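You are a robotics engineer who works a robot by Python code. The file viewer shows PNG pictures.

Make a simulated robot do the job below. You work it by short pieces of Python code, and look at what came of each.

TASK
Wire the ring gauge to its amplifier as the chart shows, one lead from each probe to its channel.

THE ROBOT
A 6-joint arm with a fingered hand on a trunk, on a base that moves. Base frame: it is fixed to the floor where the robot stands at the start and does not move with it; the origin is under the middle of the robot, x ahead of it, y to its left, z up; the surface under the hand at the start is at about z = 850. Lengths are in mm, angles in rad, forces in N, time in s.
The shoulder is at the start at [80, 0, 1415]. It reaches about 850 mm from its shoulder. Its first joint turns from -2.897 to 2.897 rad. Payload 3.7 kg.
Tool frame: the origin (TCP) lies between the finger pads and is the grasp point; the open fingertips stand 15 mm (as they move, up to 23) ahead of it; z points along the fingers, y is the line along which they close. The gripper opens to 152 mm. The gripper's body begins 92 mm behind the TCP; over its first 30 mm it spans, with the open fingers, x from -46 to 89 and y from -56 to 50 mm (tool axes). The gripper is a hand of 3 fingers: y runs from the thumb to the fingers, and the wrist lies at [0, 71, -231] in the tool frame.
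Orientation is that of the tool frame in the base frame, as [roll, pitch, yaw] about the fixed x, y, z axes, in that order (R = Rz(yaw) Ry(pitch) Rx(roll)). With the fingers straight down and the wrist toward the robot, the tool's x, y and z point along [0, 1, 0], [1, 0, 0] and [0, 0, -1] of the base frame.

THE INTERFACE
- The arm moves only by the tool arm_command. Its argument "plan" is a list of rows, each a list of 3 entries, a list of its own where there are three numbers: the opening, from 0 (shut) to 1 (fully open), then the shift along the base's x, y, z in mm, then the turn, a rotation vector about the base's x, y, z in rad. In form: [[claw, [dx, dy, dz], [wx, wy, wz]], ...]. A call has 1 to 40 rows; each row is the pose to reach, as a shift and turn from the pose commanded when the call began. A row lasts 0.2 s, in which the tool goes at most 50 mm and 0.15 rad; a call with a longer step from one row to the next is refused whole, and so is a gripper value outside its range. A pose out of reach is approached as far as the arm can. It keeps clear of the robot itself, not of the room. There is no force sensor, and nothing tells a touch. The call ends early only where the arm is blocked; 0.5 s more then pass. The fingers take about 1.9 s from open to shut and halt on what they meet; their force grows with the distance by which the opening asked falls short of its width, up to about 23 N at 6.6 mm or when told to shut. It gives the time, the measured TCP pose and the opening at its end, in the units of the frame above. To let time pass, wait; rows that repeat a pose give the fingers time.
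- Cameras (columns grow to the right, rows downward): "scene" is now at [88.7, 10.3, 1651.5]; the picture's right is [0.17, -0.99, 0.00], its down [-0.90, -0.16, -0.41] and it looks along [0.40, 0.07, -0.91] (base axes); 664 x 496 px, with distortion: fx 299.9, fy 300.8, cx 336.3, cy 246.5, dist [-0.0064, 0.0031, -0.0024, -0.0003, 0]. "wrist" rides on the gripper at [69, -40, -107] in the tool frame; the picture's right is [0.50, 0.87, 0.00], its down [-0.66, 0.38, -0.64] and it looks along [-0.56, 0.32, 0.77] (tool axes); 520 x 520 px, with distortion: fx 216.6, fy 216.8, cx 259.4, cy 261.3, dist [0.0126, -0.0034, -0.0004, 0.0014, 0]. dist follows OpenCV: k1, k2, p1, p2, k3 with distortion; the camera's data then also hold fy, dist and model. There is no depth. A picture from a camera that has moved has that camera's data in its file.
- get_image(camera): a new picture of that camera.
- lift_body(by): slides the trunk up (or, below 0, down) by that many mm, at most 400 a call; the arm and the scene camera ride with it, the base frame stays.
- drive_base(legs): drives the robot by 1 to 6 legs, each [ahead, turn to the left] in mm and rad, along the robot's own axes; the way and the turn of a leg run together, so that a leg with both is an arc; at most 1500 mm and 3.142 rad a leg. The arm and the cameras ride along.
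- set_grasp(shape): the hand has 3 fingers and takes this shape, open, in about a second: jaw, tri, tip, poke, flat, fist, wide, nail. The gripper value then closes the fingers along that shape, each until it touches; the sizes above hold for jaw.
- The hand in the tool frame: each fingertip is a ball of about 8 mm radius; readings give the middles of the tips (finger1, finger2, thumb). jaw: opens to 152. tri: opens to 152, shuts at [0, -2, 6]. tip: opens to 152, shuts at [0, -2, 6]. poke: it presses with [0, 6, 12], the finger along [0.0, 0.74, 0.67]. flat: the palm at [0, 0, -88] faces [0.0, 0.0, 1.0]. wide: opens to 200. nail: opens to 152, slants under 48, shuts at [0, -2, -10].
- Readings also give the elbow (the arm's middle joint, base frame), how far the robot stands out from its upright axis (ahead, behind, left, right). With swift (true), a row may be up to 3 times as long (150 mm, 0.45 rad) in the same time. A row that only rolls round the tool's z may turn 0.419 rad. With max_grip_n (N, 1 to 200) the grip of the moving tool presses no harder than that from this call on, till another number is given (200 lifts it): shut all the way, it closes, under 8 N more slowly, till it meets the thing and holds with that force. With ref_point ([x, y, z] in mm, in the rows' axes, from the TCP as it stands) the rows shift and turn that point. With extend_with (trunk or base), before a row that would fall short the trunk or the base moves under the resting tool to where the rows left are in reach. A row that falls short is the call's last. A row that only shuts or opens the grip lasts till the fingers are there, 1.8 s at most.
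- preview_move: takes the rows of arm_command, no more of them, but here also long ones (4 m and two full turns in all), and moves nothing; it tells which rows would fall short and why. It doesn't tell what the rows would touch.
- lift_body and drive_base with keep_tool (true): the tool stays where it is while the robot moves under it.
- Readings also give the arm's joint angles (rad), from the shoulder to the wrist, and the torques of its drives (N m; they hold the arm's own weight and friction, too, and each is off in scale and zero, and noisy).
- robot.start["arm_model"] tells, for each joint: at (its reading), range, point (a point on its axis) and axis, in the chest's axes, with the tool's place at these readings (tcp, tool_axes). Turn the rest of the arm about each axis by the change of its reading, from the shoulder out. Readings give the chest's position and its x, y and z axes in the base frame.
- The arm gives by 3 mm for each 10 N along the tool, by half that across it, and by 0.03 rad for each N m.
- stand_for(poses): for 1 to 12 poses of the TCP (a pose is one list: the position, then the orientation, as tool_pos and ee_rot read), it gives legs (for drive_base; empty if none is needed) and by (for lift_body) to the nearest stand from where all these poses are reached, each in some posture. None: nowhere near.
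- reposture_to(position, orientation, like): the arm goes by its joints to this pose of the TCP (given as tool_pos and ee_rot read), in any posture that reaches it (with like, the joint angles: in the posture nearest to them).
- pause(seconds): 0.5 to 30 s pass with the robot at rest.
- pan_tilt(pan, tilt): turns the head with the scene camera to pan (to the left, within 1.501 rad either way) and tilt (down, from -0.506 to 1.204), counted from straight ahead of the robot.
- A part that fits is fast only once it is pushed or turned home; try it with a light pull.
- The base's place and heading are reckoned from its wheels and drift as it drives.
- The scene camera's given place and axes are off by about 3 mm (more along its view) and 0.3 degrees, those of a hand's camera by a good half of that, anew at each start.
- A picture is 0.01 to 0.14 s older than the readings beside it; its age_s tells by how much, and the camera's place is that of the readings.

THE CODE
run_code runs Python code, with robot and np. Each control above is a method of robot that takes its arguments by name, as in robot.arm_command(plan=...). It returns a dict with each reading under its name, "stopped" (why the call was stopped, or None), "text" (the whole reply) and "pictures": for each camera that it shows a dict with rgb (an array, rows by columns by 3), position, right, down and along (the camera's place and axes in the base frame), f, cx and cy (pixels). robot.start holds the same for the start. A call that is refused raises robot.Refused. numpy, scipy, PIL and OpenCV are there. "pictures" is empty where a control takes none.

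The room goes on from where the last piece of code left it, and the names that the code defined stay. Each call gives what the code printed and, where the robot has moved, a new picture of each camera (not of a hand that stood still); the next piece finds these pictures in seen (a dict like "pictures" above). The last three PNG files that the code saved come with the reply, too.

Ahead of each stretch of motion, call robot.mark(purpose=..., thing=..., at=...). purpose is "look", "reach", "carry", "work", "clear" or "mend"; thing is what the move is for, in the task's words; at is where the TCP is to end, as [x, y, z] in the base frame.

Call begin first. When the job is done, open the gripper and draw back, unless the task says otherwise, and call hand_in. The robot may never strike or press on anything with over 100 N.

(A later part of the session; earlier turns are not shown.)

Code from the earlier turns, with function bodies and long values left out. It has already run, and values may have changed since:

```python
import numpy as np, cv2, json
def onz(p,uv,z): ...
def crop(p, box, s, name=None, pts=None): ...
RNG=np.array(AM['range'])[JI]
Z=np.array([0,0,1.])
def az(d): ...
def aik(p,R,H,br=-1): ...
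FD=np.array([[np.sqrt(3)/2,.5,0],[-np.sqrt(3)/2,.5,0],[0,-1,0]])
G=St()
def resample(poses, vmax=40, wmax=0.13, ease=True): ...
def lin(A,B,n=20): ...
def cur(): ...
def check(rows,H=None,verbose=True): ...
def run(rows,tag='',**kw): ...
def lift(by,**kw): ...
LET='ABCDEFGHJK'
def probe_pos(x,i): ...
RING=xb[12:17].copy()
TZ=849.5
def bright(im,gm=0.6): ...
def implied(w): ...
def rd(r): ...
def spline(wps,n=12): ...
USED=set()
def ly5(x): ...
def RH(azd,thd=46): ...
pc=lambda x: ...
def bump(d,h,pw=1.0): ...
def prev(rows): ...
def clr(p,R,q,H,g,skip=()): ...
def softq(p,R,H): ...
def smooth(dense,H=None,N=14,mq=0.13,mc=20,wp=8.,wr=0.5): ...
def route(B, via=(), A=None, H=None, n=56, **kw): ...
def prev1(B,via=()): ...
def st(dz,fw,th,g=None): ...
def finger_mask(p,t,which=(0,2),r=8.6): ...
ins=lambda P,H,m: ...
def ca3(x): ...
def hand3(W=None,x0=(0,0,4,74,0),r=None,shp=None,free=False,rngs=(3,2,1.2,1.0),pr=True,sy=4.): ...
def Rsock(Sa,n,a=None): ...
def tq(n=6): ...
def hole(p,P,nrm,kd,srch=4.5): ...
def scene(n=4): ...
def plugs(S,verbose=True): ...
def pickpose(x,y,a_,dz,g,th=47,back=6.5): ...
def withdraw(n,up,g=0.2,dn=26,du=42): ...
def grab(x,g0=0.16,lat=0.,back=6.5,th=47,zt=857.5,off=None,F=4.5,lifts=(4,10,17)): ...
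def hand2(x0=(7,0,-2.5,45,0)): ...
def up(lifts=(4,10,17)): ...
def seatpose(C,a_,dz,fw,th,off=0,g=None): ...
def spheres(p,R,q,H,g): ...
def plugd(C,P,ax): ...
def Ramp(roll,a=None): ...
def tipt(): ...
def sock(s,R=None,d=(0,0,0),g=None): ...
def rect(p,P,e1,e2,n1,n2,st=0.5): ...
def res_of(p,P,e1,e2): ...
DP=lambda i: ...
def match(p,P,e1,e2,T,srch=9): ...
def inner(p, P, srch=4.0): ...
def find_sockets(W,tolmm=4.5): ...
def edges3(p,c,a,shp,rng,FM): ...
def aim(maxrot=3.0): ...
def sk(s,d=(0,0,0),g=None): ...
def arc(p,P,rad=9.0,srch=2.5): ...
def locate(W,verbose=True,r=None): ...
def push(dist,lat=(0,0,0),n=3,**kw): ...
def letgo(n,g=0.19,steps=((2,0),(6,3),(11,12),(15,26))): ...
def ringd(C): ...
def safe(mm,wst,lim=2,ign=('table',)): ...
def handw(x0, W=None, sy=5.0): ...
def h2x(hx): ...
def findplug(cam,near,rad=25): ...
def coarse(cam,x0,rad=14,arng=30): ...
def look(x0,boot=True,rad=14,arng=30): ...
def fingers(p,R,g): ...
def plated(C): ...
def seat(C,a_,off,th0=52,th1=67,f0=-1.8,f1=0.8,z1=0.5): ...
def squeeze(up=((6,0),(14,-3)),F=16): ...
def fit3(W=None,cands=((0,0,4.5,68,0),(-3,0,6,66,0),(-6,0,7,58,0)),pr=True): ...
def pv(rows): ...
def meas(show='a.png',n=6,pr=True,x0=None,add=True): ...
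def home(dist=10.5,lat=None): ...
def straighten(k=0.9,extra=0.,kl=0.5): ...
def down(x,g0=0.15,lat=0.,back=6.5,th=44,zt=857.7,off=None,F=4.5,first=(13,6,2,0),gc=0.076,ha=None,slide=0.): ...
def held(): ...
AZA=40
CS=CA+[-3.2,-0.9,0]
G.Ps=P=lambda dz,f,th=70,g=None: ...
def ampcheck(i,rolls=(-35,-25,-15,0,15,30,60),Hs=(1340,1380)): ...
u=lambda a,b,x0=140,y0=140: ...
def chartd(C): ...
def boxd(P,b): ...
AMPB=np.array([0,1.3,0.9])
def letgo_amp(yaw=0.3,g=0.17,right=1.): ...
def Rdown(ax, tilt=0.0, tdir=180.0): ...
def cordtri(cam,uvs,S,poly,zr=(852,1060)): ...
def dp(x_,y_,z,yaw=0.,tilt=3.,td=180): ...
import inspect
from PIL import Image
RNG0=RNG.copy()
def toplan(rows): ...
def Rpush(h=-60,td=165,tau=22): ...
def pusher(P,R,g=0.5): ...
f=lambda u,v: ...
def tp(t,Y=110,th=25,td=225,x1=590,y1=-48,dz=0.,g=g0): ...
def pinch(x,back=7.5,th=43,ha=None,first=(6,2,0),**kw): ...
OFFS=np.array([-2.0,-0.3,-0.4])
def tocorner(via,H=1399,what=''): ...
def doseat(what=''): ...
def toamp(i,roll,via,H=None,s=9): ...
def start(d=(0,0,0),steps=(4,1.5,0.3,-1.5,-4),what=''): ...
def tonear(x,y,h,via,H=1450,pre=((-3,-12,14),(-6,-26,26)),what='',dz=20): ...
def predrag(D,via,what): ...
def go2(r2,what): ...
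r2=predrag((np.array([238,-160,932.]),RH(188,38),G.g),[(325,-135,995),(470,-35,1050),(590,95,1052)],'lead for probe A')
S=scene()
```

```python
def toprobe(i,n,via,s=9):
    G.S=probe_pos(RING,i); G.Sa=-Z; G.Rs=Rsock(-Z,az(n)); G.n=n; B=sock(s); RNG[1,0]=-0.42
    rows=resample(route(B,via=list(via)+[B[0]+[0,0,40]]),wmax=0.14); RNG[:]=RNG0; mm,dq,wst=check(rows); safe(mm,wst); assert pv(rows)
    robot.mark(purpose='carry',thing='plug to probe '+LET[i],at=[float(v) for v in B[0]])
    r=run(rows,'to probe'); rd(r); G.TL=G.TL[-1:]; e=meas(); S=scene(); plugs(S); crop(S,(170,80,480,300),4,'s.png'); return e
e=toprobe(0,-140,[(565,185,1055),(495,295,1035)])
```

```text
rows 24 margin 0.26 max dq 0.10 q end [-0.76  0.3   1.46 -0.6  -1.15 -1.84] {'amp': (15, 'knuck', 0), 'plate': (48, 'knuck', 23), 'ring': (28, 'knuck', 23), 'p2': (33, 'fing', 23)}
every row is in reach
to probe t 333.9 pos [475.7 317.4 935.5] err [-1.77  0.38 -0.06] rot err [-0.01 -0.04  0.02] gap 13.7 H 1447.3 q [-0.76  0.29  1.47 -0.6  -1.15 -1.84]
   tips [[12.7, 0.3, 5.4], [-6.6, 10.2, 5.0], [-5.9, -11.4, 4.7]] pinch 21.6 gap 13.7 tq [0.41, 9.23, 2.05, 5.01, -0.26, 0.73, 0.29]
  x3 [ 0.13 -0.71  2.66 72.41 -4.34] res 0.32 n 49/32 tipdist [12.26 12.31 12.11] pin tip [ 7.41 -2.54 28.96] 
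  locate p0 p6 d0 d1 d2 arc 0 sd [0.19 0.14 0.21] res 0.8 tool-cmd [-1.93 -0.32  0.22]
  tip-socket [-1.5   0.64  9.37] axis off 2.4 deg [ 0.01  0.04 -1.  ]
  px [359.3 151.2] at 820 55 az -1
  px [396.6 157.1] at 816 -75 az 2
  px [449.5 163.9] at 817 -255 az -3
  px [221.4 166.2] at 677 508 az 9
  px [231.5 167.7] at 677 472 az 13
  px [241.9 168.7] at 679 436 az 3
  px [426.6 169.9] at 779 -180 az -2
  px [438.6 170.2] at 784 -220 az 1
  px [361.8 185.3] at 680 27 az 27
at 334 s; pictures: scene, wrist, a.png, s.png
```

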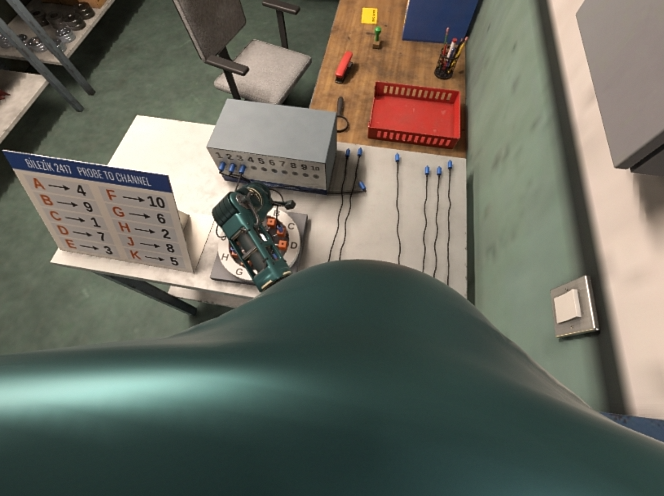

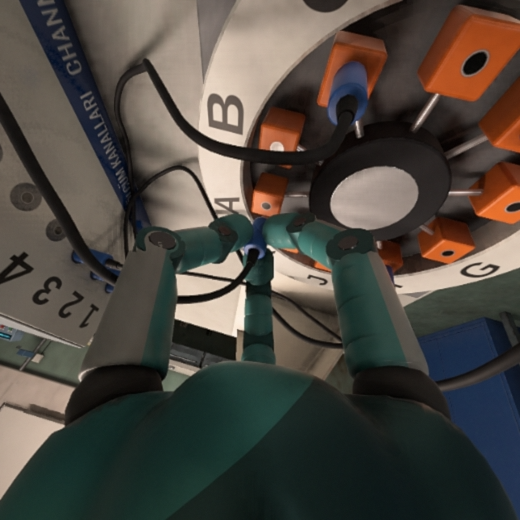

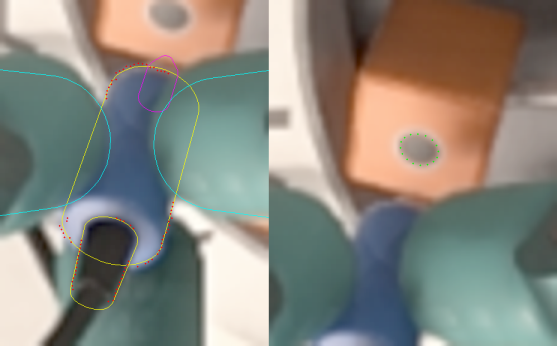

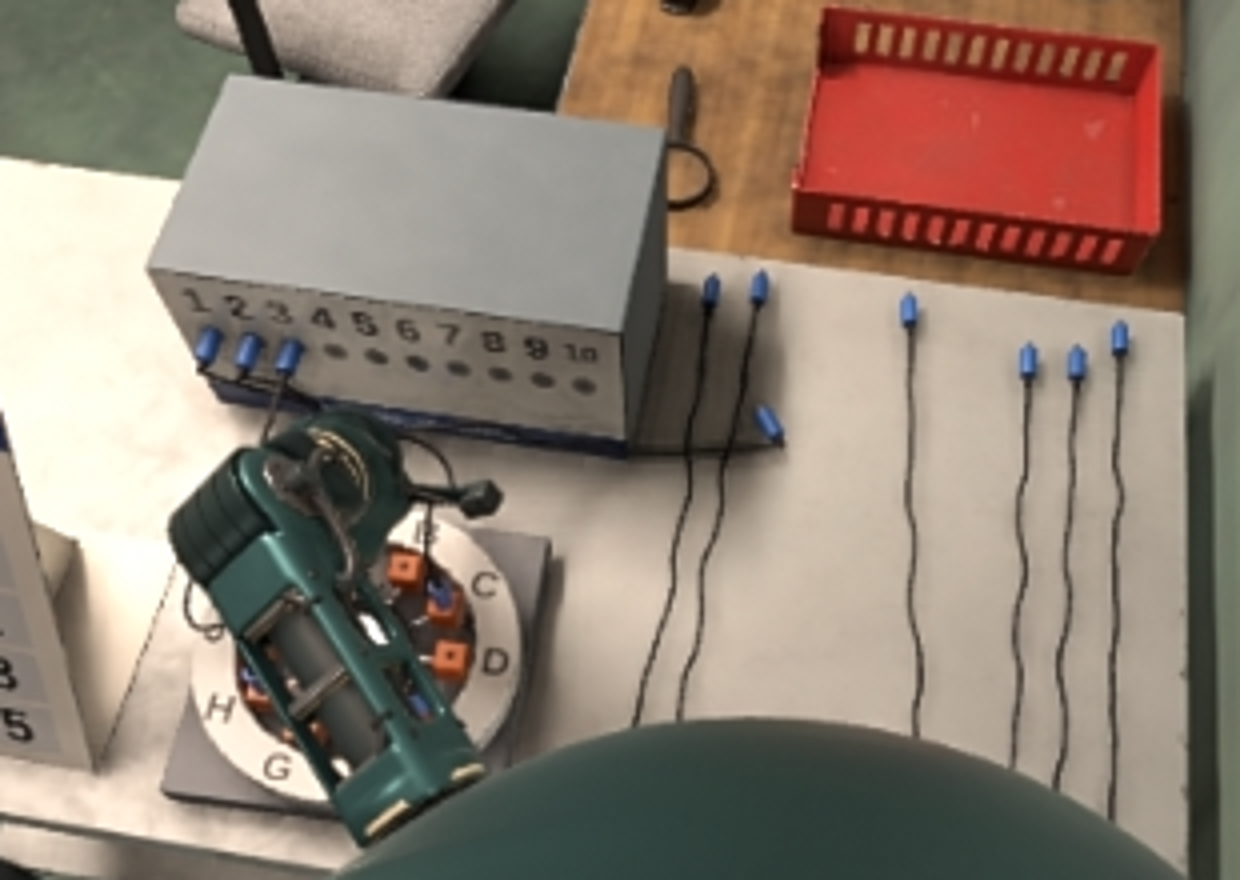

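```python
e=start(what='plug into probe A')
if e@G.Sa>1.0 and np.degrees(np.arccos((G.Rt@G.a)@G.Sa))<2.3 and np.linalg.norm(e-G.Sa*(e@G.Sa))<1.5: print(home(10.3))
```

```text
rows 6 margin 0.86 max dq 0.02 q end [-0.77  0.32  1.37 -0.62 -1.11 -1.81] {'table': (52, 'knuck', 5), 'plate': (30, 'knuck', 5), 'ring': (10, 'knuck', 5), 'p2': (28, 'fing', 5)}
in t 335.5 pos [477.2 316.6 922.6] err [-2.03 -0.63  0.33] rot err [ 0.01 -0.46 -0.12] gap 14.4 H 1448.3 q [-0.77  0.31  1.4  -0.63 -1.12 -1.82]
   tips [[11.3, -0.6, 3.4], [-6.6, 10.2, 5.0], [-5.9, -11.4, 4.7]] pinch 21.6 gap 14.4 tq [-0.63, 9.23, 2.15, 3.77, 0.19, 0.92, 0.32]
  x3 [ 0.02 -0.7   2.11 71.47 -5.08] res 0.23 n 53/35 tipdist [12.04 12.17 12.09] pin tip [ 7.49 -2.79 28.3 ] 
  locate p6 p9 d0 d1 c3 arc 0 sd [0.29 0.14 0.19] res 0.6 tool-cmd [-2.21 -0.48  1.38]
  tip-socket [-0.1  -0.5  -2.25] axis off 0.5 deg [ 0.01 -0.01 -1.  ]
push t 336.6 pos [478.2 316.9 916.4] err [-1.08 -0.58  4.43] rot err [ 0.21 -0.59  0.03] gap 14.5 H 1448.0 q [-0.77  0.31  1.37 -0.64 -1.1  -1.8 ]
   tips [[11.3, -0.6, 3.4], [-6.6, 10.8, 4.4], [-5.9, -11.4, 4.7]] pinch 22.2 gap 14.5 tq [0.24, 7.47, 1.95, 2.31, 0.51, 0.58, 0.2]
  x3 [ 0.06 -0.75  1.72 71.91 -3.52] res 0.18 n 51/43 tipdist [12.02 12.34 12.01] pin tip [ 7.25 -2.17 28.03] 
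  locate p6 p9 d0 d1 c3 arc 0 sd [0.29 0.13 0.19] res 0.7 tool-cmd [-1.97 -0.91  4.93]
  tip-socket [-0.05 -0.09 -8.61] axis off 1.3 deg [-0.    0.02 -1.  ]
  depth 8.6, give 4.7
push t 337.7 pos [477.5 317.1 917.2] err [-1.78 -0.38 -1.48] rot err [-0.16 -0.06 -0.13] gap 13.5 H 1448.4 q [-0.77  0.31  1.38 -0.63 -1.11 -1.81]
   tips [[11.7, 0.6, 4.7], [-5.9, 10.7, 4.9], [-5.9, -11.4, 4.7]] pinch 22.0 gap 13.5 tq [-0.62, 10.46, 1.81, 5.25, -0.13, 1.3, 0.35]
  x3 [-0.02 -0.7   2.76 71.96 -4.03] res 0.16 n 52/32 tipdist [12.1  12.23 12.04] pin tip [ 7.48 -2.41 29.01] 
  locate p6 p9 d0 d1 c3 arc 0 sd [0.28 0.13 0.19] res 0.7 tool-cmd [-1.82 -0.91 -0.71]
  tip-socket [ 0.07 -0.34 -8.59] axis off 0.6 deg [-0.    0.01 -1.  ]
  pulled: depth 8.6, give -0.9
True
at 338 s; pictures: scene, wrist, a.png
```

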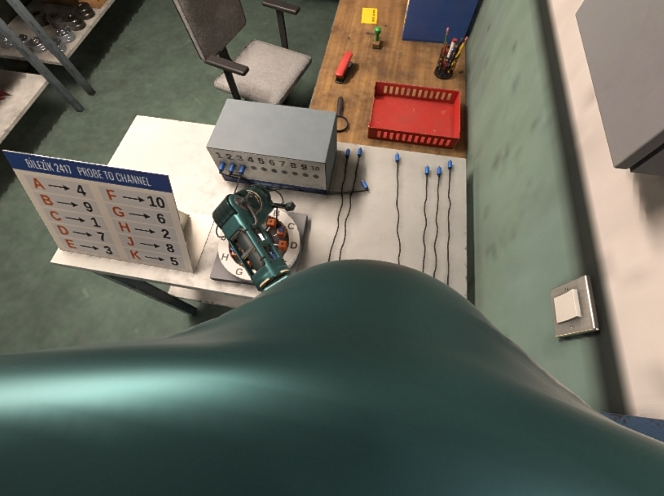

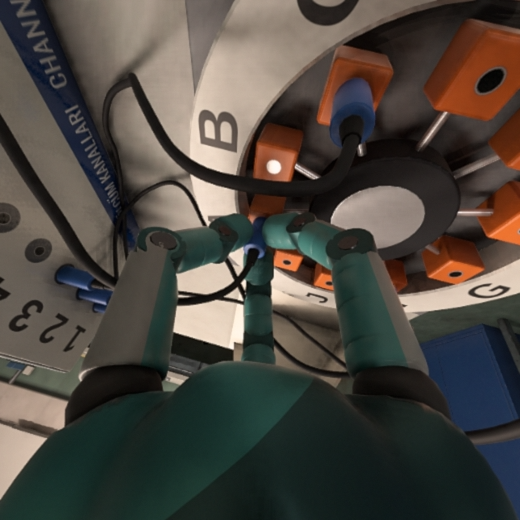

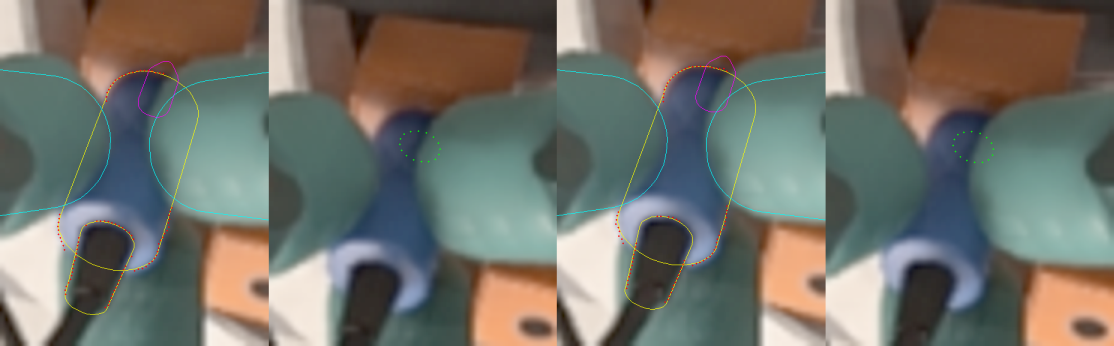

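```python
def letgo_probe(i,dn=22,du=105):
    USED.add(('p',i)); p,R,_=cur(); n=az(G.n)
    w=[(p,R,0.12),(p,R,0.19),(p+n*2+Z*10,R,0.19),(p+n*dn*0.35+Z*du*0.28,R,0.19),(p+n*dn*0.7+Z*du*0.62,R,0.18),(p+n*dn+Z*du,R,0.16)]
    mm,dq,wst=check(w); safe(mm,wst,lim=0,ign=('table','p%d'%i)); assert pv(w)
    robot.mark(purpose='clear',thing='plug in probe '+LET[i],at=[float(v) for v in w[-1][0]]); run(w,'let go')
    S=scene(); crop(S,(170,80,480,300),4,'s.png'); return plugs(S)
pl=letgo_probe(0)
```

```text
rows 6 margin 0.55 max dq 0.14 q end [-0.77  0.31  1.79 -0.56 -1.45 -2.05] {'table': (51, 'knuck', 1), 'plate': (29, 'knuck', 1), 'ring': (9, 'knuck', 1), 'p4': (56, 'fing', 1), 'p0': (8, 'knuck', 0), 'p2': (27, 'fing', 0)}
every row is in reach
let go t 340.1 pos [ 458.4  302.4 1022.7] err [-4.03 -0.94 -0.98] rot err [ 0.02 -0.24 -0.05] gap 24.0 H 1448.4 q [-0.78  0.3   1.8  -0.56 -1.46 -2.04]
  px [359.4 151.3] at 819 55 az -4
  px [396.7 156.9] at 817 -75 az 6
  px [449.5 163.9] at 817 -255 az -3
  px [221.4 166.2] at 677 508 az 9
  px [231.6 166.1] at 683 474 az -7
  px [426.6 169.9] at 779 -179 az -2
  px [438.6 170.2] at 784 -220 az 1
  px [366.  183.7] at 689 15 az 30
at 340 s; pictures: scene, wrist, s.png
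```

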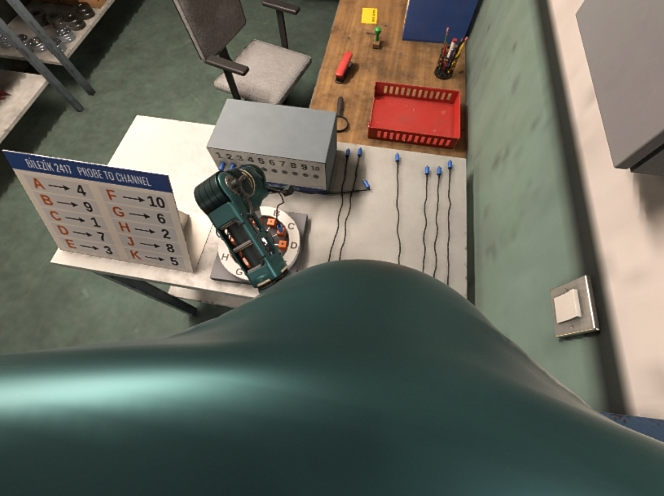

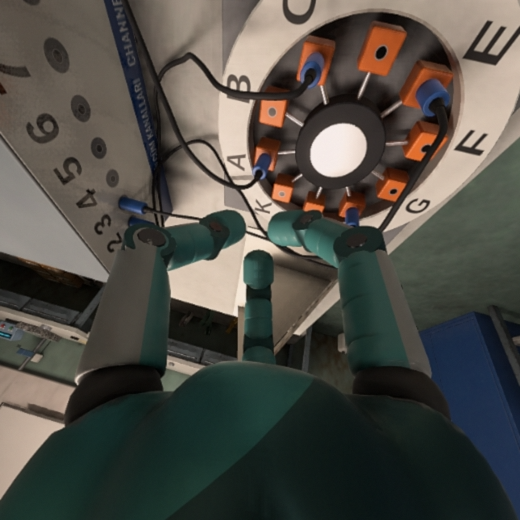

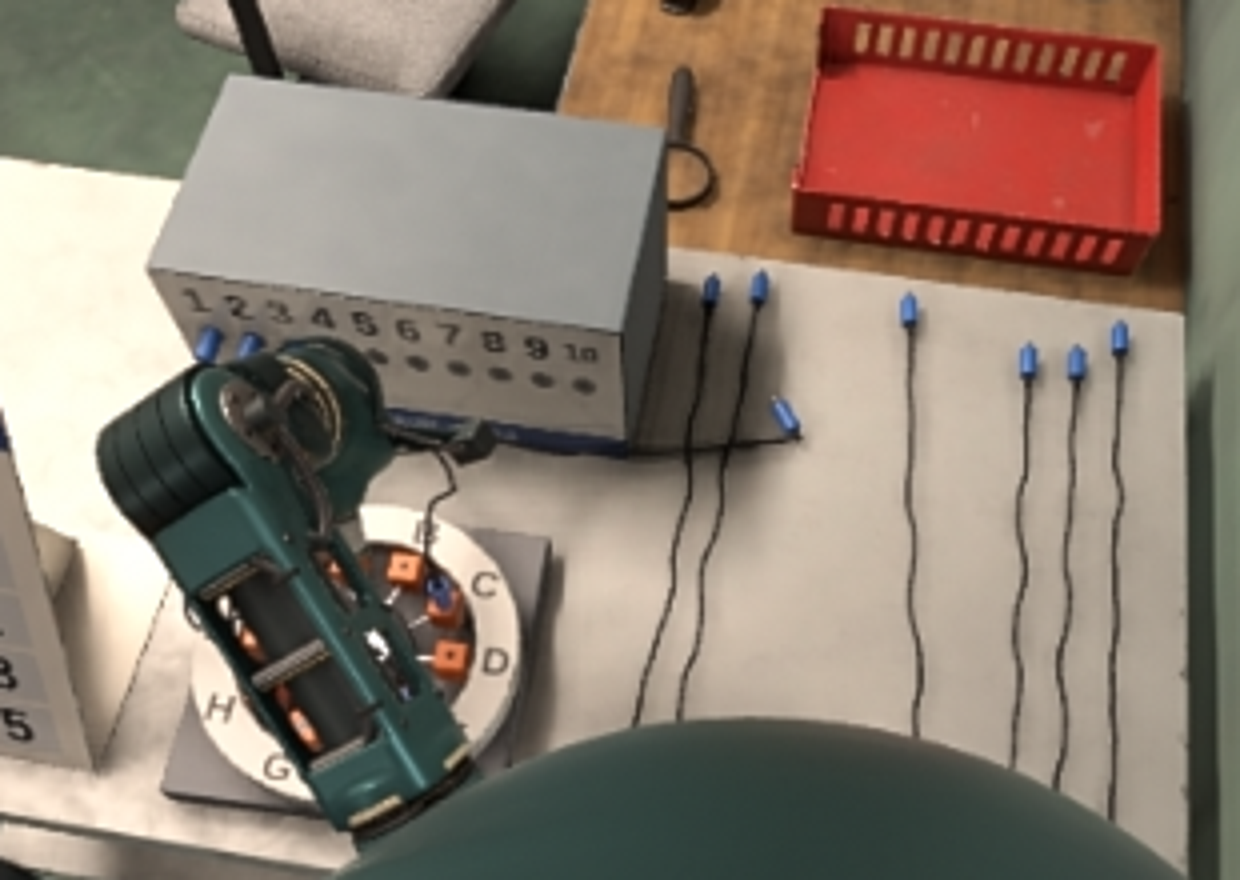

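```python
S=G.Sc; xc=coarse(S,[689,15,30],rad=6,arng=15); print(xc)
f=lambda u,v:(170+(u+.5)/4-.5,80+(v+.5)/4-.5)
for uv in ((797,440),(760,444),(728,448),(690,452),(640,455),(735,420),(745,370)): print(uv,onz(S,f(*uv),TZ+4).round())
for H in (1300,1330,1360):
    print(H,[(h,th,round(float(aik(*pickpose(689+8,15+5,h,5,0.2,th=th,back=0)[:2],H)[1]),2)) for h in (0,10,20) for th in (36,42)],[round(float(aik(*pickpose(705,-25,h,0,0.2,th=42)[:2],H)[1]),2) for h in (-30,-10,0)])
```

```text
[687.05  15.12  30.17]
(797, 440) [670.   2. 855.]
(760, 444) [661.  32. 855.]
(728, 448) [652.  57. 855.]
(690, 452) [643.  87. 855.]
(640, 455) [634. 126. 855.]
(735, 420) [680.  55. 855.]
(745, 370) [732.  54. 855.]
1300 [(0, 36, 0.43), (0, 42, 0.49), (10, 36, 0.36), (10, 42, 0.4), (20, 36, 0.24), (20, 42, 0.34)] [0.75, 0.56, 0.47]
1330 [(0, 36, 0.4), (0, 42, 0.54), (10, 36, 0.27), (10, 42, 0.41), (20, 36, 0.12), (20, 42, 0.25)] [0.63, 0.56, 0.45]
1360 [(0, 36, 0.26), (0, 42, 0.39), (10, 36, 0.14), (10, 42, 0.27), (20, 36, -0.06), (20, 42, 0.11)] [0.48, 0.41, 0.3]
at 340 s; pictures: none, as the robot has not moved
```

```python
def thumbpose(P,h,th,g): R=RH(h,th); return (np.array(P,float)-R@(FD[2]*(8+77.5*g)+[0,0,6]),R,g)
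def tofar(B,via,H,what):
    dH=round(H-G.H) if abs(H-G.H)>12 else 0; Bh=(B[0]-[0,0,dH],B[1],B[2]); RNG[1,0]=-0.42; rows=resample(route(Bh,via=via),wmax=0.145); RNG[:]=RNG0; mm,dq,wst=check(rows); safe(mm,wst)
    mm,dq,wst=check([B],H=G.H+dH); safe(mm,wst); assert pv(rows)
    robot.mark(purpose='reach',thing=what,at=[float(v) for v in B[0]-[0,0,15]]); run(rows,'over')
    if dH: lift(dH)
    rd(G.r)
B=thumbpose([686,35,TZ+9.5+18],3,40,0.22)
tofar(B,[(500,230,1055),(590,70,1045)],1350,'other plug of the lead from probe A')
x,im=look([687,15,30],rad=8,arng=15); Image.fromarray(im).save('a.png'); Image.fromarray(bright(crop(G.W,(130,110,390,370),3),0.7)).save('w.png')
```

```text
rows 28 margin 0.23 max dq 0.13 q end [ 0.11  0.65  1.02  0.63 -1.49  0.68] {}
rows 1 margin 0.50 max dq 0.00 q end [ 0.11  0.65  1.02  0.63 -1.49  0.68] {'amp': (34, 'cam', 0), 'table': (22, 'knuck', 0)}
every row is in reach
over t 346.1 pos [691.7  13.3 988.3] err [-1.17 -0.34 -0.59] rot err [-0.03  0.16  0.16] gap 31.9 H 1448.5 q [ 0.11  0.65  1.02  0.63 -1.5   0.68]
lift None [-1.37  1.06 -1.49] 1348.9 [ 0.11  0.64  1.03  0.63 -1.51  0.68]
   tips [[24.5, 0.2, 6.4], [-13.8, 21.6, 7.4], [-12.8, -21.5, 6.5]] pinch 43.0 gap 31.9 tq [0.8, 12.3, 1.97, 3.77, 0.89, 0.68, 0.06]
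  coarse [686.82  12.27  36.75] lying [687.13  11.82  33.95] res 0.31 n 92 implied-cmd [-4.04 -1.06 -0.61]
at 348 s; pictures: scene, wrist, a.png, w.png
```

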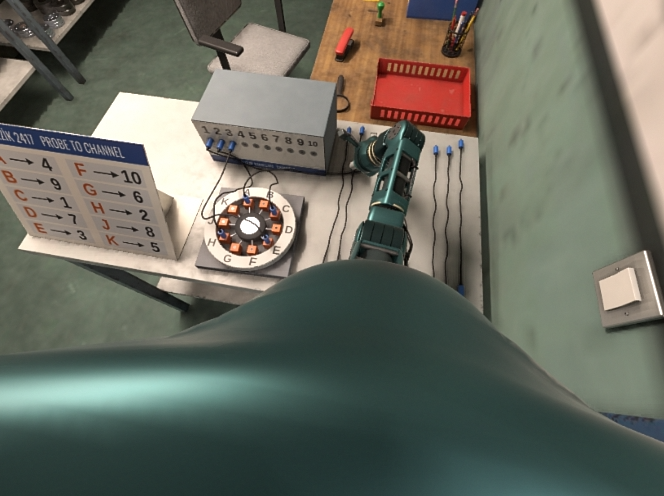

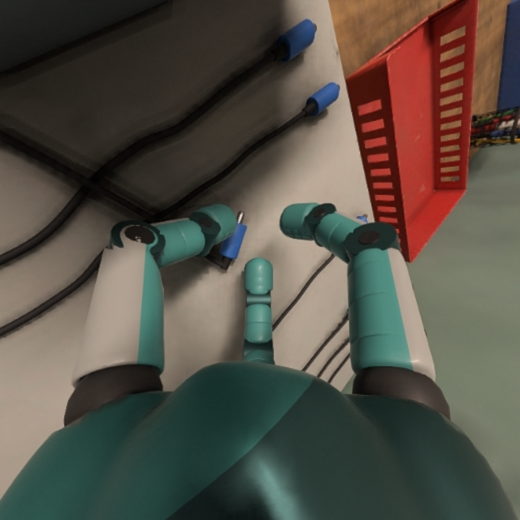

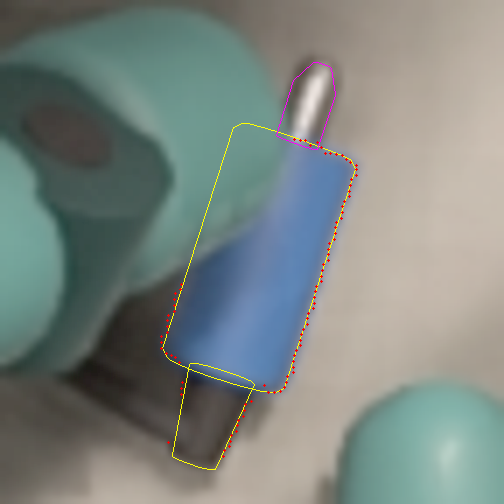

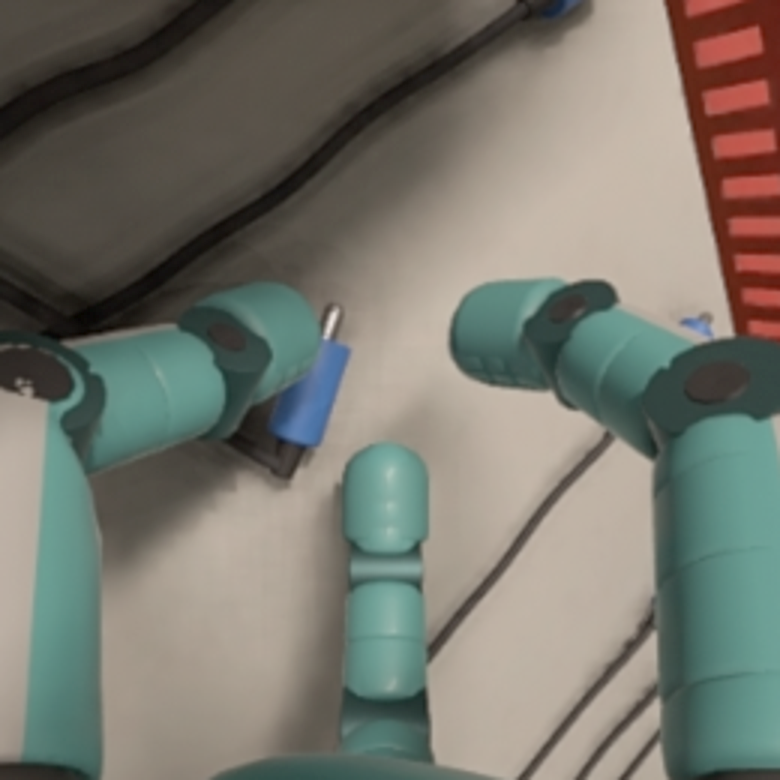

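```python
off=G.pt-G.p; off[2]=-0.3; z=TZ+9.3
pts=[((682.9,30.6,z+7),3),((682.9,30.6,z),3),((688,23,z),0),((694,14,z),-4),((699,4,z),-8),((703,-6,z),-12),((704,-13,z),-15)]
rows=[thumbpose(np.array(P_)-off,h,40,0.22) for P_,h in pts]; mm,dq,wst=check(rows); safe(mm,wst)
robot.mark(purpose='work',thing='other plug of the lead from probe A: swing it into line with its cord',at=[float(v) for v in rows[-1][0]])
r=run(rows,'nudge'); rd(r); x,im=look([700,-25,0],rad=15,arng=35); Image.fromarray(im).save('a.png'); Image.fromarray(bright(crop(G.W,(130,110,390,370),3),0.7)).save('w.png')
```

```text
rows 7 margin 0.40 max dq 0.06 q end [ 0.12  0.66  0.94  0.57 -1.27  0.89] {'amp': (37, 'cam', 0), 'table': (4, 'knuck', 1)}
nudge t 349.7 pos [705.6 -33.3 874.7] err [-2.36  1.08  1.71] rot err [ 0.06 -0.07 -0.21] gap 31.1 H 1348.9 q [ 0.13  0.64  0.97  0.57 -1.28  0.9 ]
   tips [[24.5, 0.2, 6.4], [-11.4, 21.2, 7.3], [-12.8, -21.5, 6.5]] pinch 42.7 gap 31.1 tq [1.46, 10.73, 1.87, 4.11, 0.15, 0.56, 0.24]
  coarse [694.88 -24.54 -24.33] lying [694.65 -24.69 -25.27] res 0.18 n 101 implied-cmd [-3.17 -0.6   1.43]
at 350 s; pictures: scene, wrist, a.png, w.png
```

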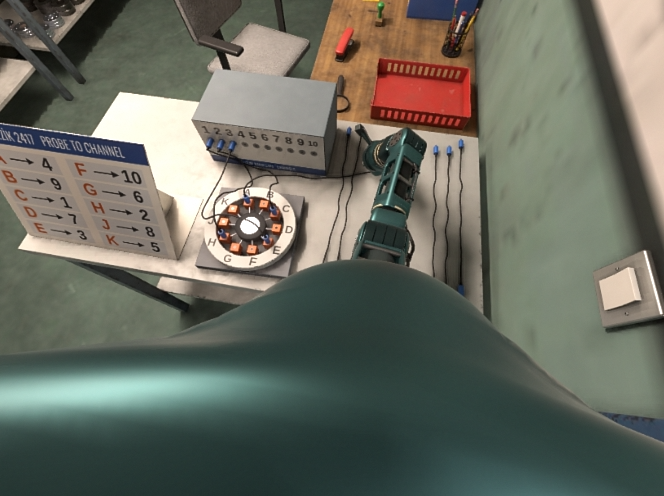

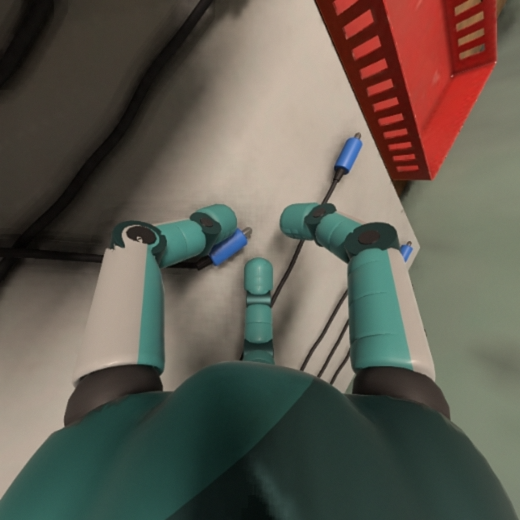

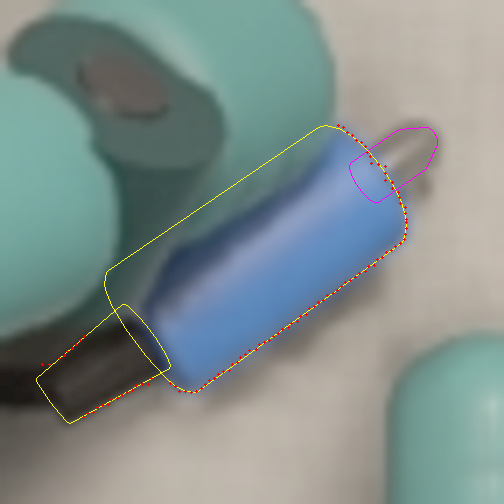

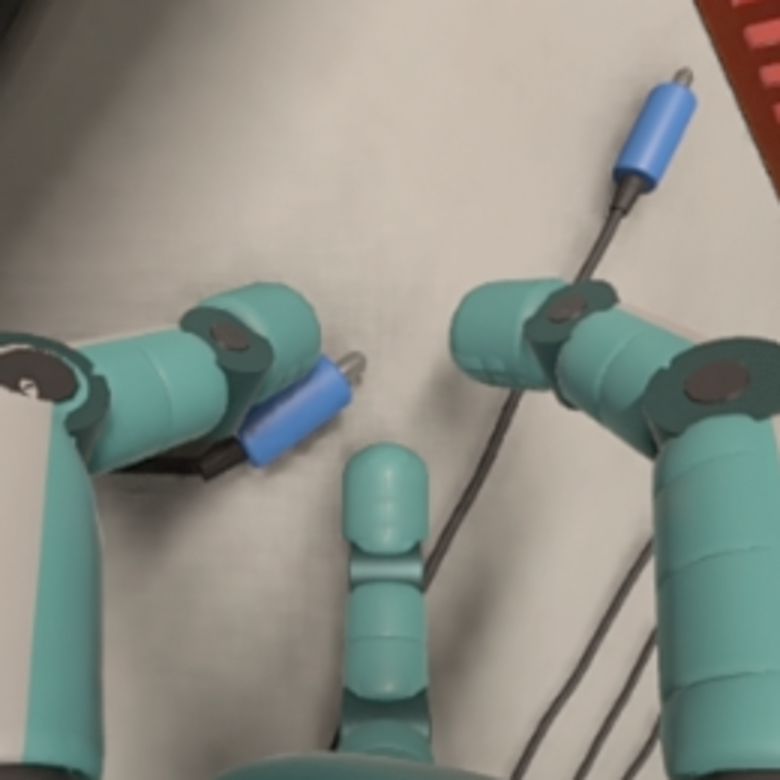

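```python
robot.mark(purpose='reach',thing='other plug of the lead from probe A',at=[float(v) for v in pickpose(x[0],x[1],x[2],0,0.1,th=43)[0]])
G.g=0.15; mid=lin((G.p,G.R,0.22),pickpose(x[0]+3,x[1]+0.6,x[2]+2,2,0.15,th=43,back=7.5),2)[1]; G.g=0.22
run([mid],'slide'); G.g=0.15
pinch(x,back=7.5,th=43,ha=x[2]+2,first=(1.5,0),off=np.array([-2.6,-0.2,0.2]))
```

```text
slide t 350.5 pos [696.8 -28.5 870.3] err [-3.44 -0.37 -1.15] rot err [ 0.11 -0.05  0.16] gap 26.2 H 1348.9 q [ 0.09  0.58  1.07  0.53 -1.23  0.99]
pinch t 352.5 pos [689.3 -21.2 868.2] err [-2.6   0.7  -0.04] rot err [ 0.08 -0.17 -0.04] gap 20.0 H 1348.9 q [ 0.05  0.52  1.14  0.48 -1.17  1.09]
   tips [[11.9, 0.8, 3.7], [-7.5, 13.4, 5.4], [-7.6, -13.1, 5.1]] pinch 26.5 gap 20.0 tq [1.53, 10.43, 1.76, 3.61, 0.26, 0.48, 0.28]
   tips [[10.0, -0.1, 2.8], [-7.5, 13.4, 5.4], [-7.6, -13.1, 5.1]] pinch 26.5 gap 18.2 tq [1.32, 11.11, 2.1, 3.06, 0.3, 0.56, 0.19]
   tips [[10.0, -0.1, 2.8], [-7.5, 12.8, 5.5], [-7.6, -13.1, 5.1]] pinch 25.9 gap 17.8 tq [1.39, 10.23, 2.03, 3.15, 0.33, 0.53, 0.23]
   tips [[10.0, -0.1, 2.8], [-7.5, 12.8, 5.5], [-7.6, -13.1, 5.1]] pinch 25.9 gap 17.8 tq [1.31, 10.75, 2.36, 2.97, 0.24, 0.47, 0.18]
  x3 [-9.87 -0.03  8.52 56.65  1.89] res 0.18 n 49/14 tipdist [18.35 12.96 13.28] delta -2.3 back 7.8 pin [ 6.63  0.96 31.06]
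lift t 355.8 pos [690.5 -21.4 884.7] err [-1.4   0.5  -0.54] rot err [-0.09 -0.09 -0.15] gap 17.4 H 1348.9 q [ 0.05  0.53  1.2   0.46 -1.23  1.12]
   tips [[12.2, -0.0, 3.9], [-7.5, 13.4, 5.0], [-7.6, -13.1, 5.1]] pinch 26.4 gap 17.4 tq [0.95, 12.56, 1.97, 4.49, 0.6, 0.91, 0.06]
  x3 [-10.94   0.06   9.41  57.05   1.63] res 0.23 n 57/17 tipdist [20.59 13.69 13.58] delta -3.4 back 8.4 pin [ 5.87  0.94 31.93]
at 356 s; pictures: scene, wrist, a.png
```

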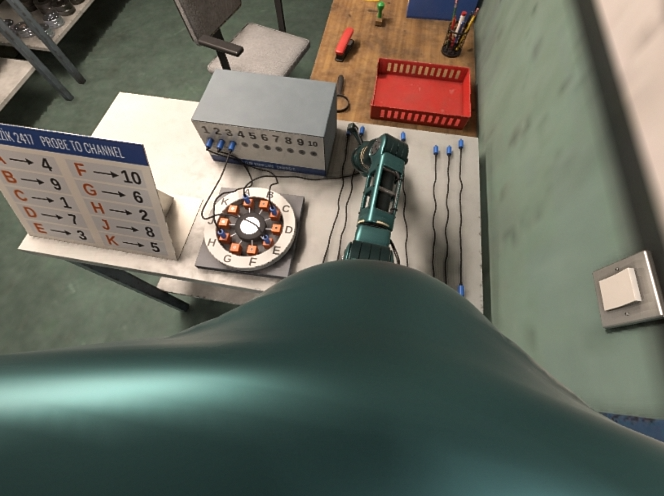

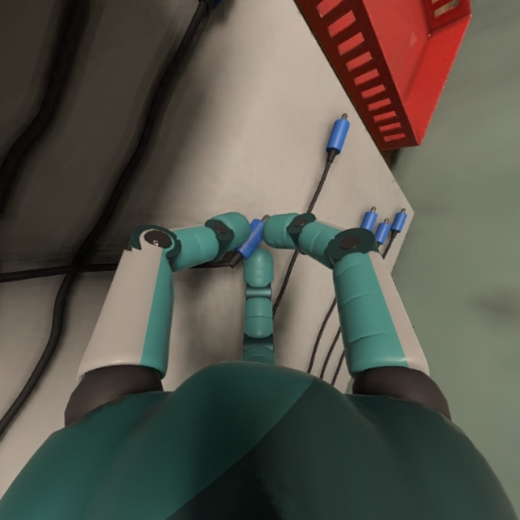

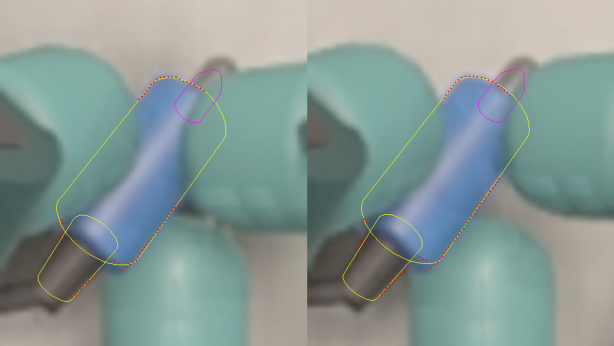

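```python
src=inspect.getsource(down).replace("if r['finger_gap']<=16.8: break","if r['finger_gap']<=16.8 or (k>0 or r['finger_gap']<19) and np.linalg.norm(np.diff(np.array(r['fingertips'])[1:],axis=0))<27.2: break")
SRC_DOWN=src; exec(src)
G.x3=np.array([-11.3,0,11,43,1.5])
tocorner([(655,20,1010),(620,95,1045)],H=1400,what='other plug of the lead from probe A')
```

```text
lift None [-1.4   2.1  -1.44] 1399.3 [ 0.05  0.53  1.2   0.46 -1.23  1.12]
rows 10 margin 0.06 max dq 0.16 q end [ 0.03  0.56  1.45  0.83 -1.95  0.38] {'amp': (18, 'knuck', 9)}
every row is in reach
to corner t 359.5 pos [ 624.7  137.3 1038.2] err [-0.62  2.91 -0.39] rot err [0.29 0.08 0.43] gap 14.9 H 1399.3 q [ 0.03  0.56  1.45  0.84 -1.95  0.38]
   tips [[11.7, 0.8, 3.5], [-6.8, 13.4, 5.9], [-7.2, -13.3, 5.9]] pinch 26.7 gap 14.9 tq [1.64, 11.47, 1.3, 3.78, 1.03, 0.46, 0.13]
  x3 [-11.21  -0.4    7.91  44.93  -5.71] res 0.27 n 53/41 tipdist [18.1  14.39 12.87] delta -3.1 back 5.1 pin [ 9.51 -3.33 26.67]
[-2.33  0.62 -0.67]
at 359 s; pictures: scene, wrist, b.png
```

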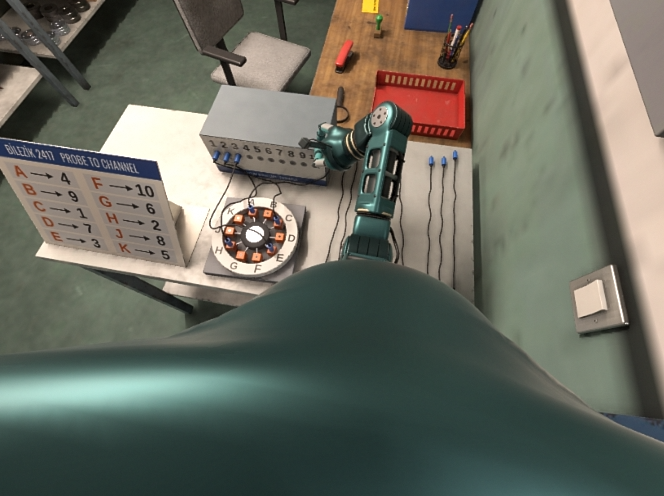

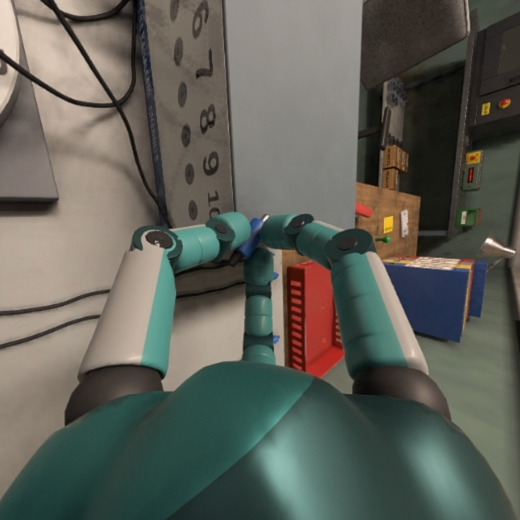

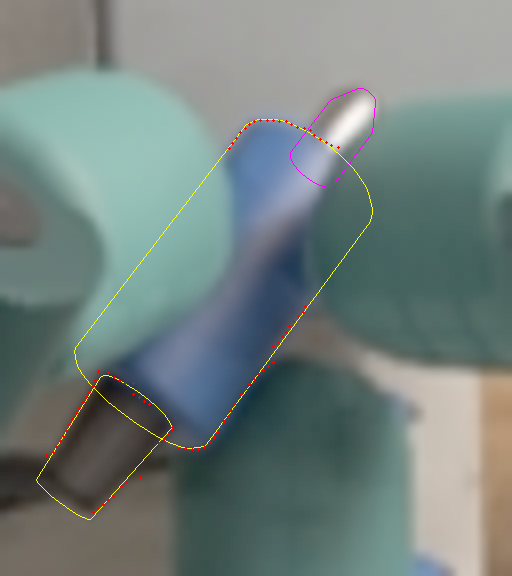

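```python
doseat('other plug of the lead from probe A')
ampcheck(3,rolls=(-35,-28,-20,-12),Hs=(1350,1375,1399))
```

```text
touch t 360.4 pos [ 623.4  136.3 1029. ] err [-1.94  1.89 -0.38] rot err [-0.2   0.12 -0.24] gap 15.0 H 1399.3 q [ 0.03  0.54  1.45  0.83 -1.92  0.36]
press t 361.7 pos [ 625.3  135.5 1019.1] err [ 0.07  1.18 -0.29] rot err [ 0.04 -0.12 -0.19] gap 14.9 H 1399.2 q [ 0.1   0.41  1.42  0.97 -1.7   0.07]
   tips [[15.8, -0.5, 6.1], [-7.9, 13.2, 5.4], [-7.2, -13.3, 5.9]] pinch 26.5 gap 14.9 tq [0.41, 9.81, 1.97, 3.79, 1.04, 0.54, 0.05]
  x3 [ 0.06 -0.25  1.35 64.64 -8.4 ] res 0.23 n 75/53 tipdist [14.19 14.55 14.87] pin tip [ 9.74 -3.58 26.42] 
squeeze t 363.2 pos [ 620.8  134.3 1033.8] err [-2.14  1.91 -0.29] rot err [-0.08 -0.06 -0.1 ] gap 14.9 H 1400.5 q [ 0.1   0.41  1.48  0.98 -1.73  0.12]
   tips [[13.0, -0.3, 4.8], [-7.1, 10.0, 5.0], [-6.3, -11.6, 4.7]] pinch 21.6 gap 14.9 tq [1.05, 10.26, 2.26, 4.13, 1.33, 0.48, 0.02]
  x3 [ 0.86 -0.75 -1.34 73.89 -4.35] res 0.19 n 58/50 tipdist [11.99 12.85 12.85] pin tip [ 6.43 -2.28 25.31] 
roll -35 | g0.00 nb 9.7 panel -0.2 | g0.16 nb 11.1 panel -2.3 m [0.34, 0.21, 0.07] q [-0.59 -0.99  1.51] {'ring': (23, 'palm'), 'p0': (20, 'palm')}
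roll -28 | g0.00 nb 8.8 panel -0.2 | g0.16 nb 11.1 panel -2.3 m [0.43, 0.3, 0.16] q [-0.51 -0.95  1.52] {'p0': (19, 'palm')}
roll -20 | g0.00 nb 5.3 panel -0.2 | g0.16 nb 7.4 panel -2.3 m [0.53, 0.4, 0.26] q [-0.43 -0.88  1.54] {'p0': (17, 'palm')}
roll -12 | g0.00 nb 1.4 panel -0.2 | g0.16 nb 3.4 panel -2.3 m [0.62, 0.48, 0.33] q [-0.35 -0.8   1.56] {'p0': (16, 'palm')}
at 363 s; pictures: scene, wrist, a.png
```

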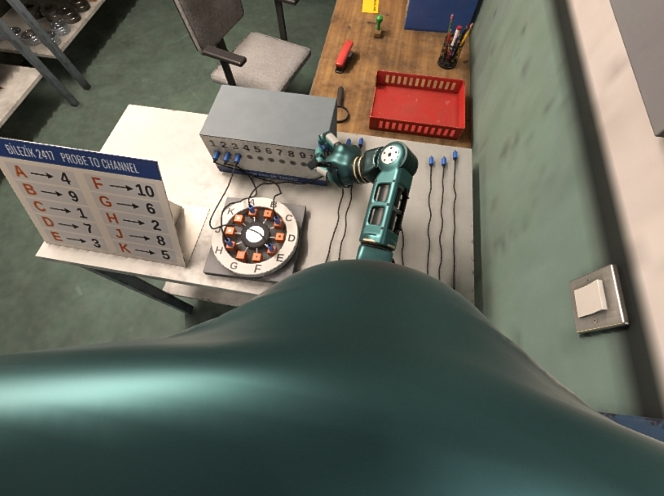

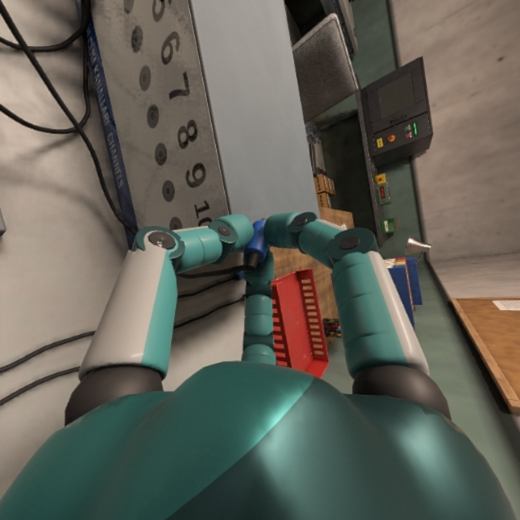

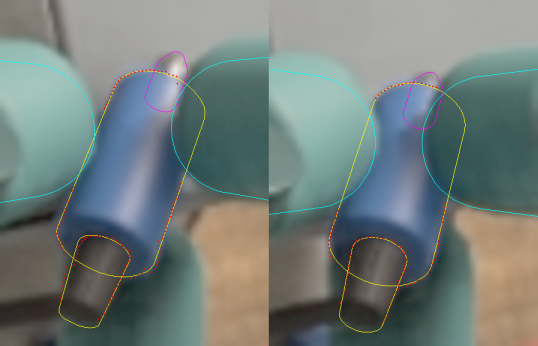

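```python
e=toamp(3,-25,[(598,190,1075),(578,300,1070),(581,350,1005)])
```

```text
rows 12 margin 0.13 max dq 0.29 q end [-0.89  0.57  0.83 -0.59 -0.77  1.7 ] {'amp': (18, 'knuck', 0), 'chart': (42, 'cam', 7), 'table': (56, 'fing', 11), 'plate': (39, 'fing', 11), 'ring': (28, 'palm', 11), 'c1': (35, 'knuck', 11), 'p7': (49, 'flange', 11), 'p0': (17, 'palm', 11), 'c2': (10, 'knuck', 10)}
every row is in reach
to ch t 366.2 pos [588.4 359.5 946. ] err [-2.89  0.41 -0.77] rot err [ 0.05 -0.21  0.03] gap 12.3 H 1400.5 q [-0.89  0.57  0.83 -0.6  -0.78  1.71]
   tips [[13.0, -0.3, 4.8], [-6.4, 10.9, 5.3], [-6.7, -10.8, 5.5]] pinch 21.7 gap 12.3 tq [1.61, 12.05, 2.39, 4.97, -0.5, 0.7, 0.08]
  x3 [ 0.3  -0.64 -0.1  76.74 -1.4 ] res 0.29 n 53/53 tipdist [12.61 12.9  12.4 ] pin tip [ 5.21 -1.17 26.82] 
  locate d2 c3 d6 d7 d8 arc 0 sd [0.46 0.28 0.26] res 1.6 tool-cmd [-4.37  0.57 -1.87]
  tip-socket [-12.34   0.04  -1.84] axis off 4.1 deg [ 1.   -0.07 -0.02]
at 367 s; pictures: scene, wrist, a.png, s.png
```

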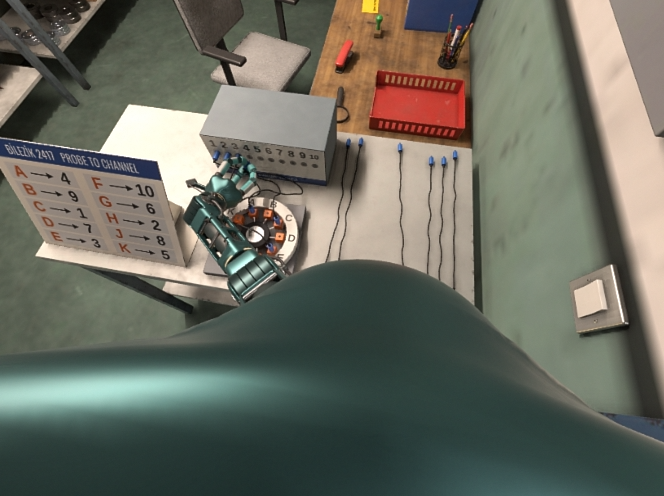

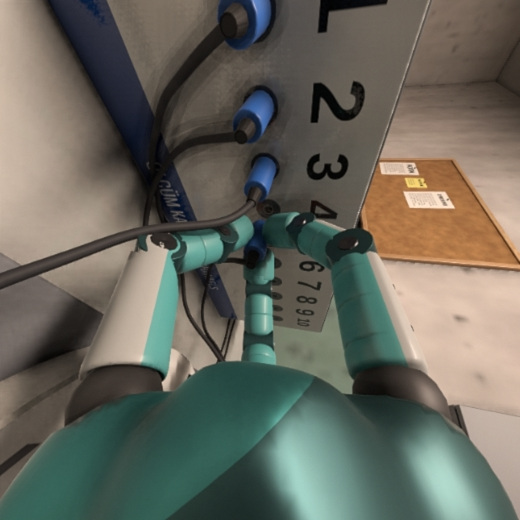

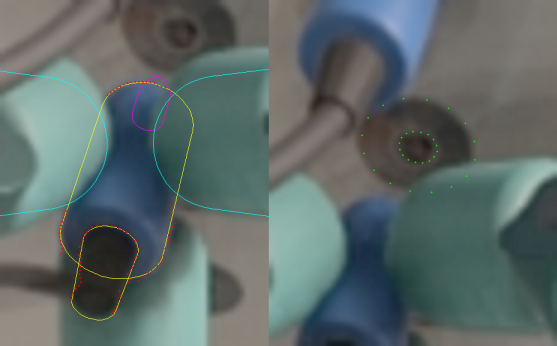

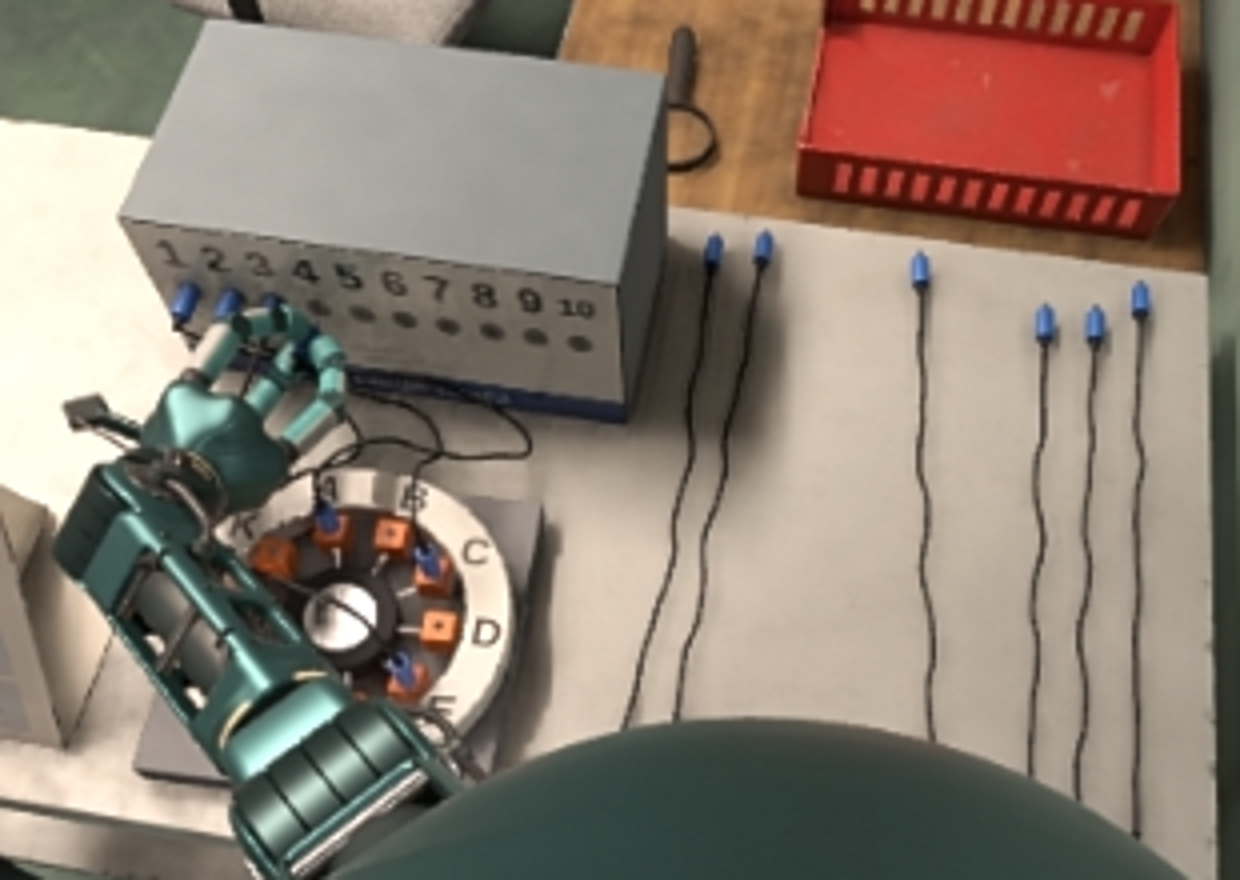

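```python
e=start(AMPB,what='plug into channel 4')
```

```text
rows 8 margin 0.26 max dq 0.05 q end [-0.84  0.6   0.77 -0.55 -0.69  1.61] {'amp': (0, 'knuck', 7), 'table': (57, 'fing', 0), 'plate': (41, 'fing', 0), 'ring': (29, 'palm', 0), 'c1': (28, 'fing', 7), 'p7': (50, 'flange', 0), 'c0': (55, 'fing', 7), 'p0': (13, 'palm', 1), 'c2': (4, 'knuck', 7)}
in t 368.4 pos [601.6 361.6 948.4] err [-5.93  2.55 -0.71] rot err [ 0.04  0.21 -0.47] gap 12.2 H 1399.6 q [-0.85  0.58  0.82 -0.55 -0.72  1.62]
   tips [[11.9, -0.0, 5.3], [-5.5, 9.5, 4.9], [-6.4, -11.2, 4.9]] pinch 20.8 gap 12.2 tq [4.05, 13.64, 1.99, 5.15, -0.96, 1.39, -0.01]
  x3 [ 0.18 -1.22 -0.46 79.31 -2.2 ] res 0.22 n 48/52 tipdist [12.44 12.88 11.89] pin tip [ 4.08 -2.03 26.66] 
  locate d2 c3 d5 d6 d7 d8 arc 0 sd [0.57 0.85 0.31] res 47.1 tool-cmd [-6.46 -0.82 -1.27]
  tip-socket [1.5  0.18 0.03] axis off 3.7 deg [ 1.   -0.03 -0.06]
at 368 s; pictures: scene, wrist, a.png
```

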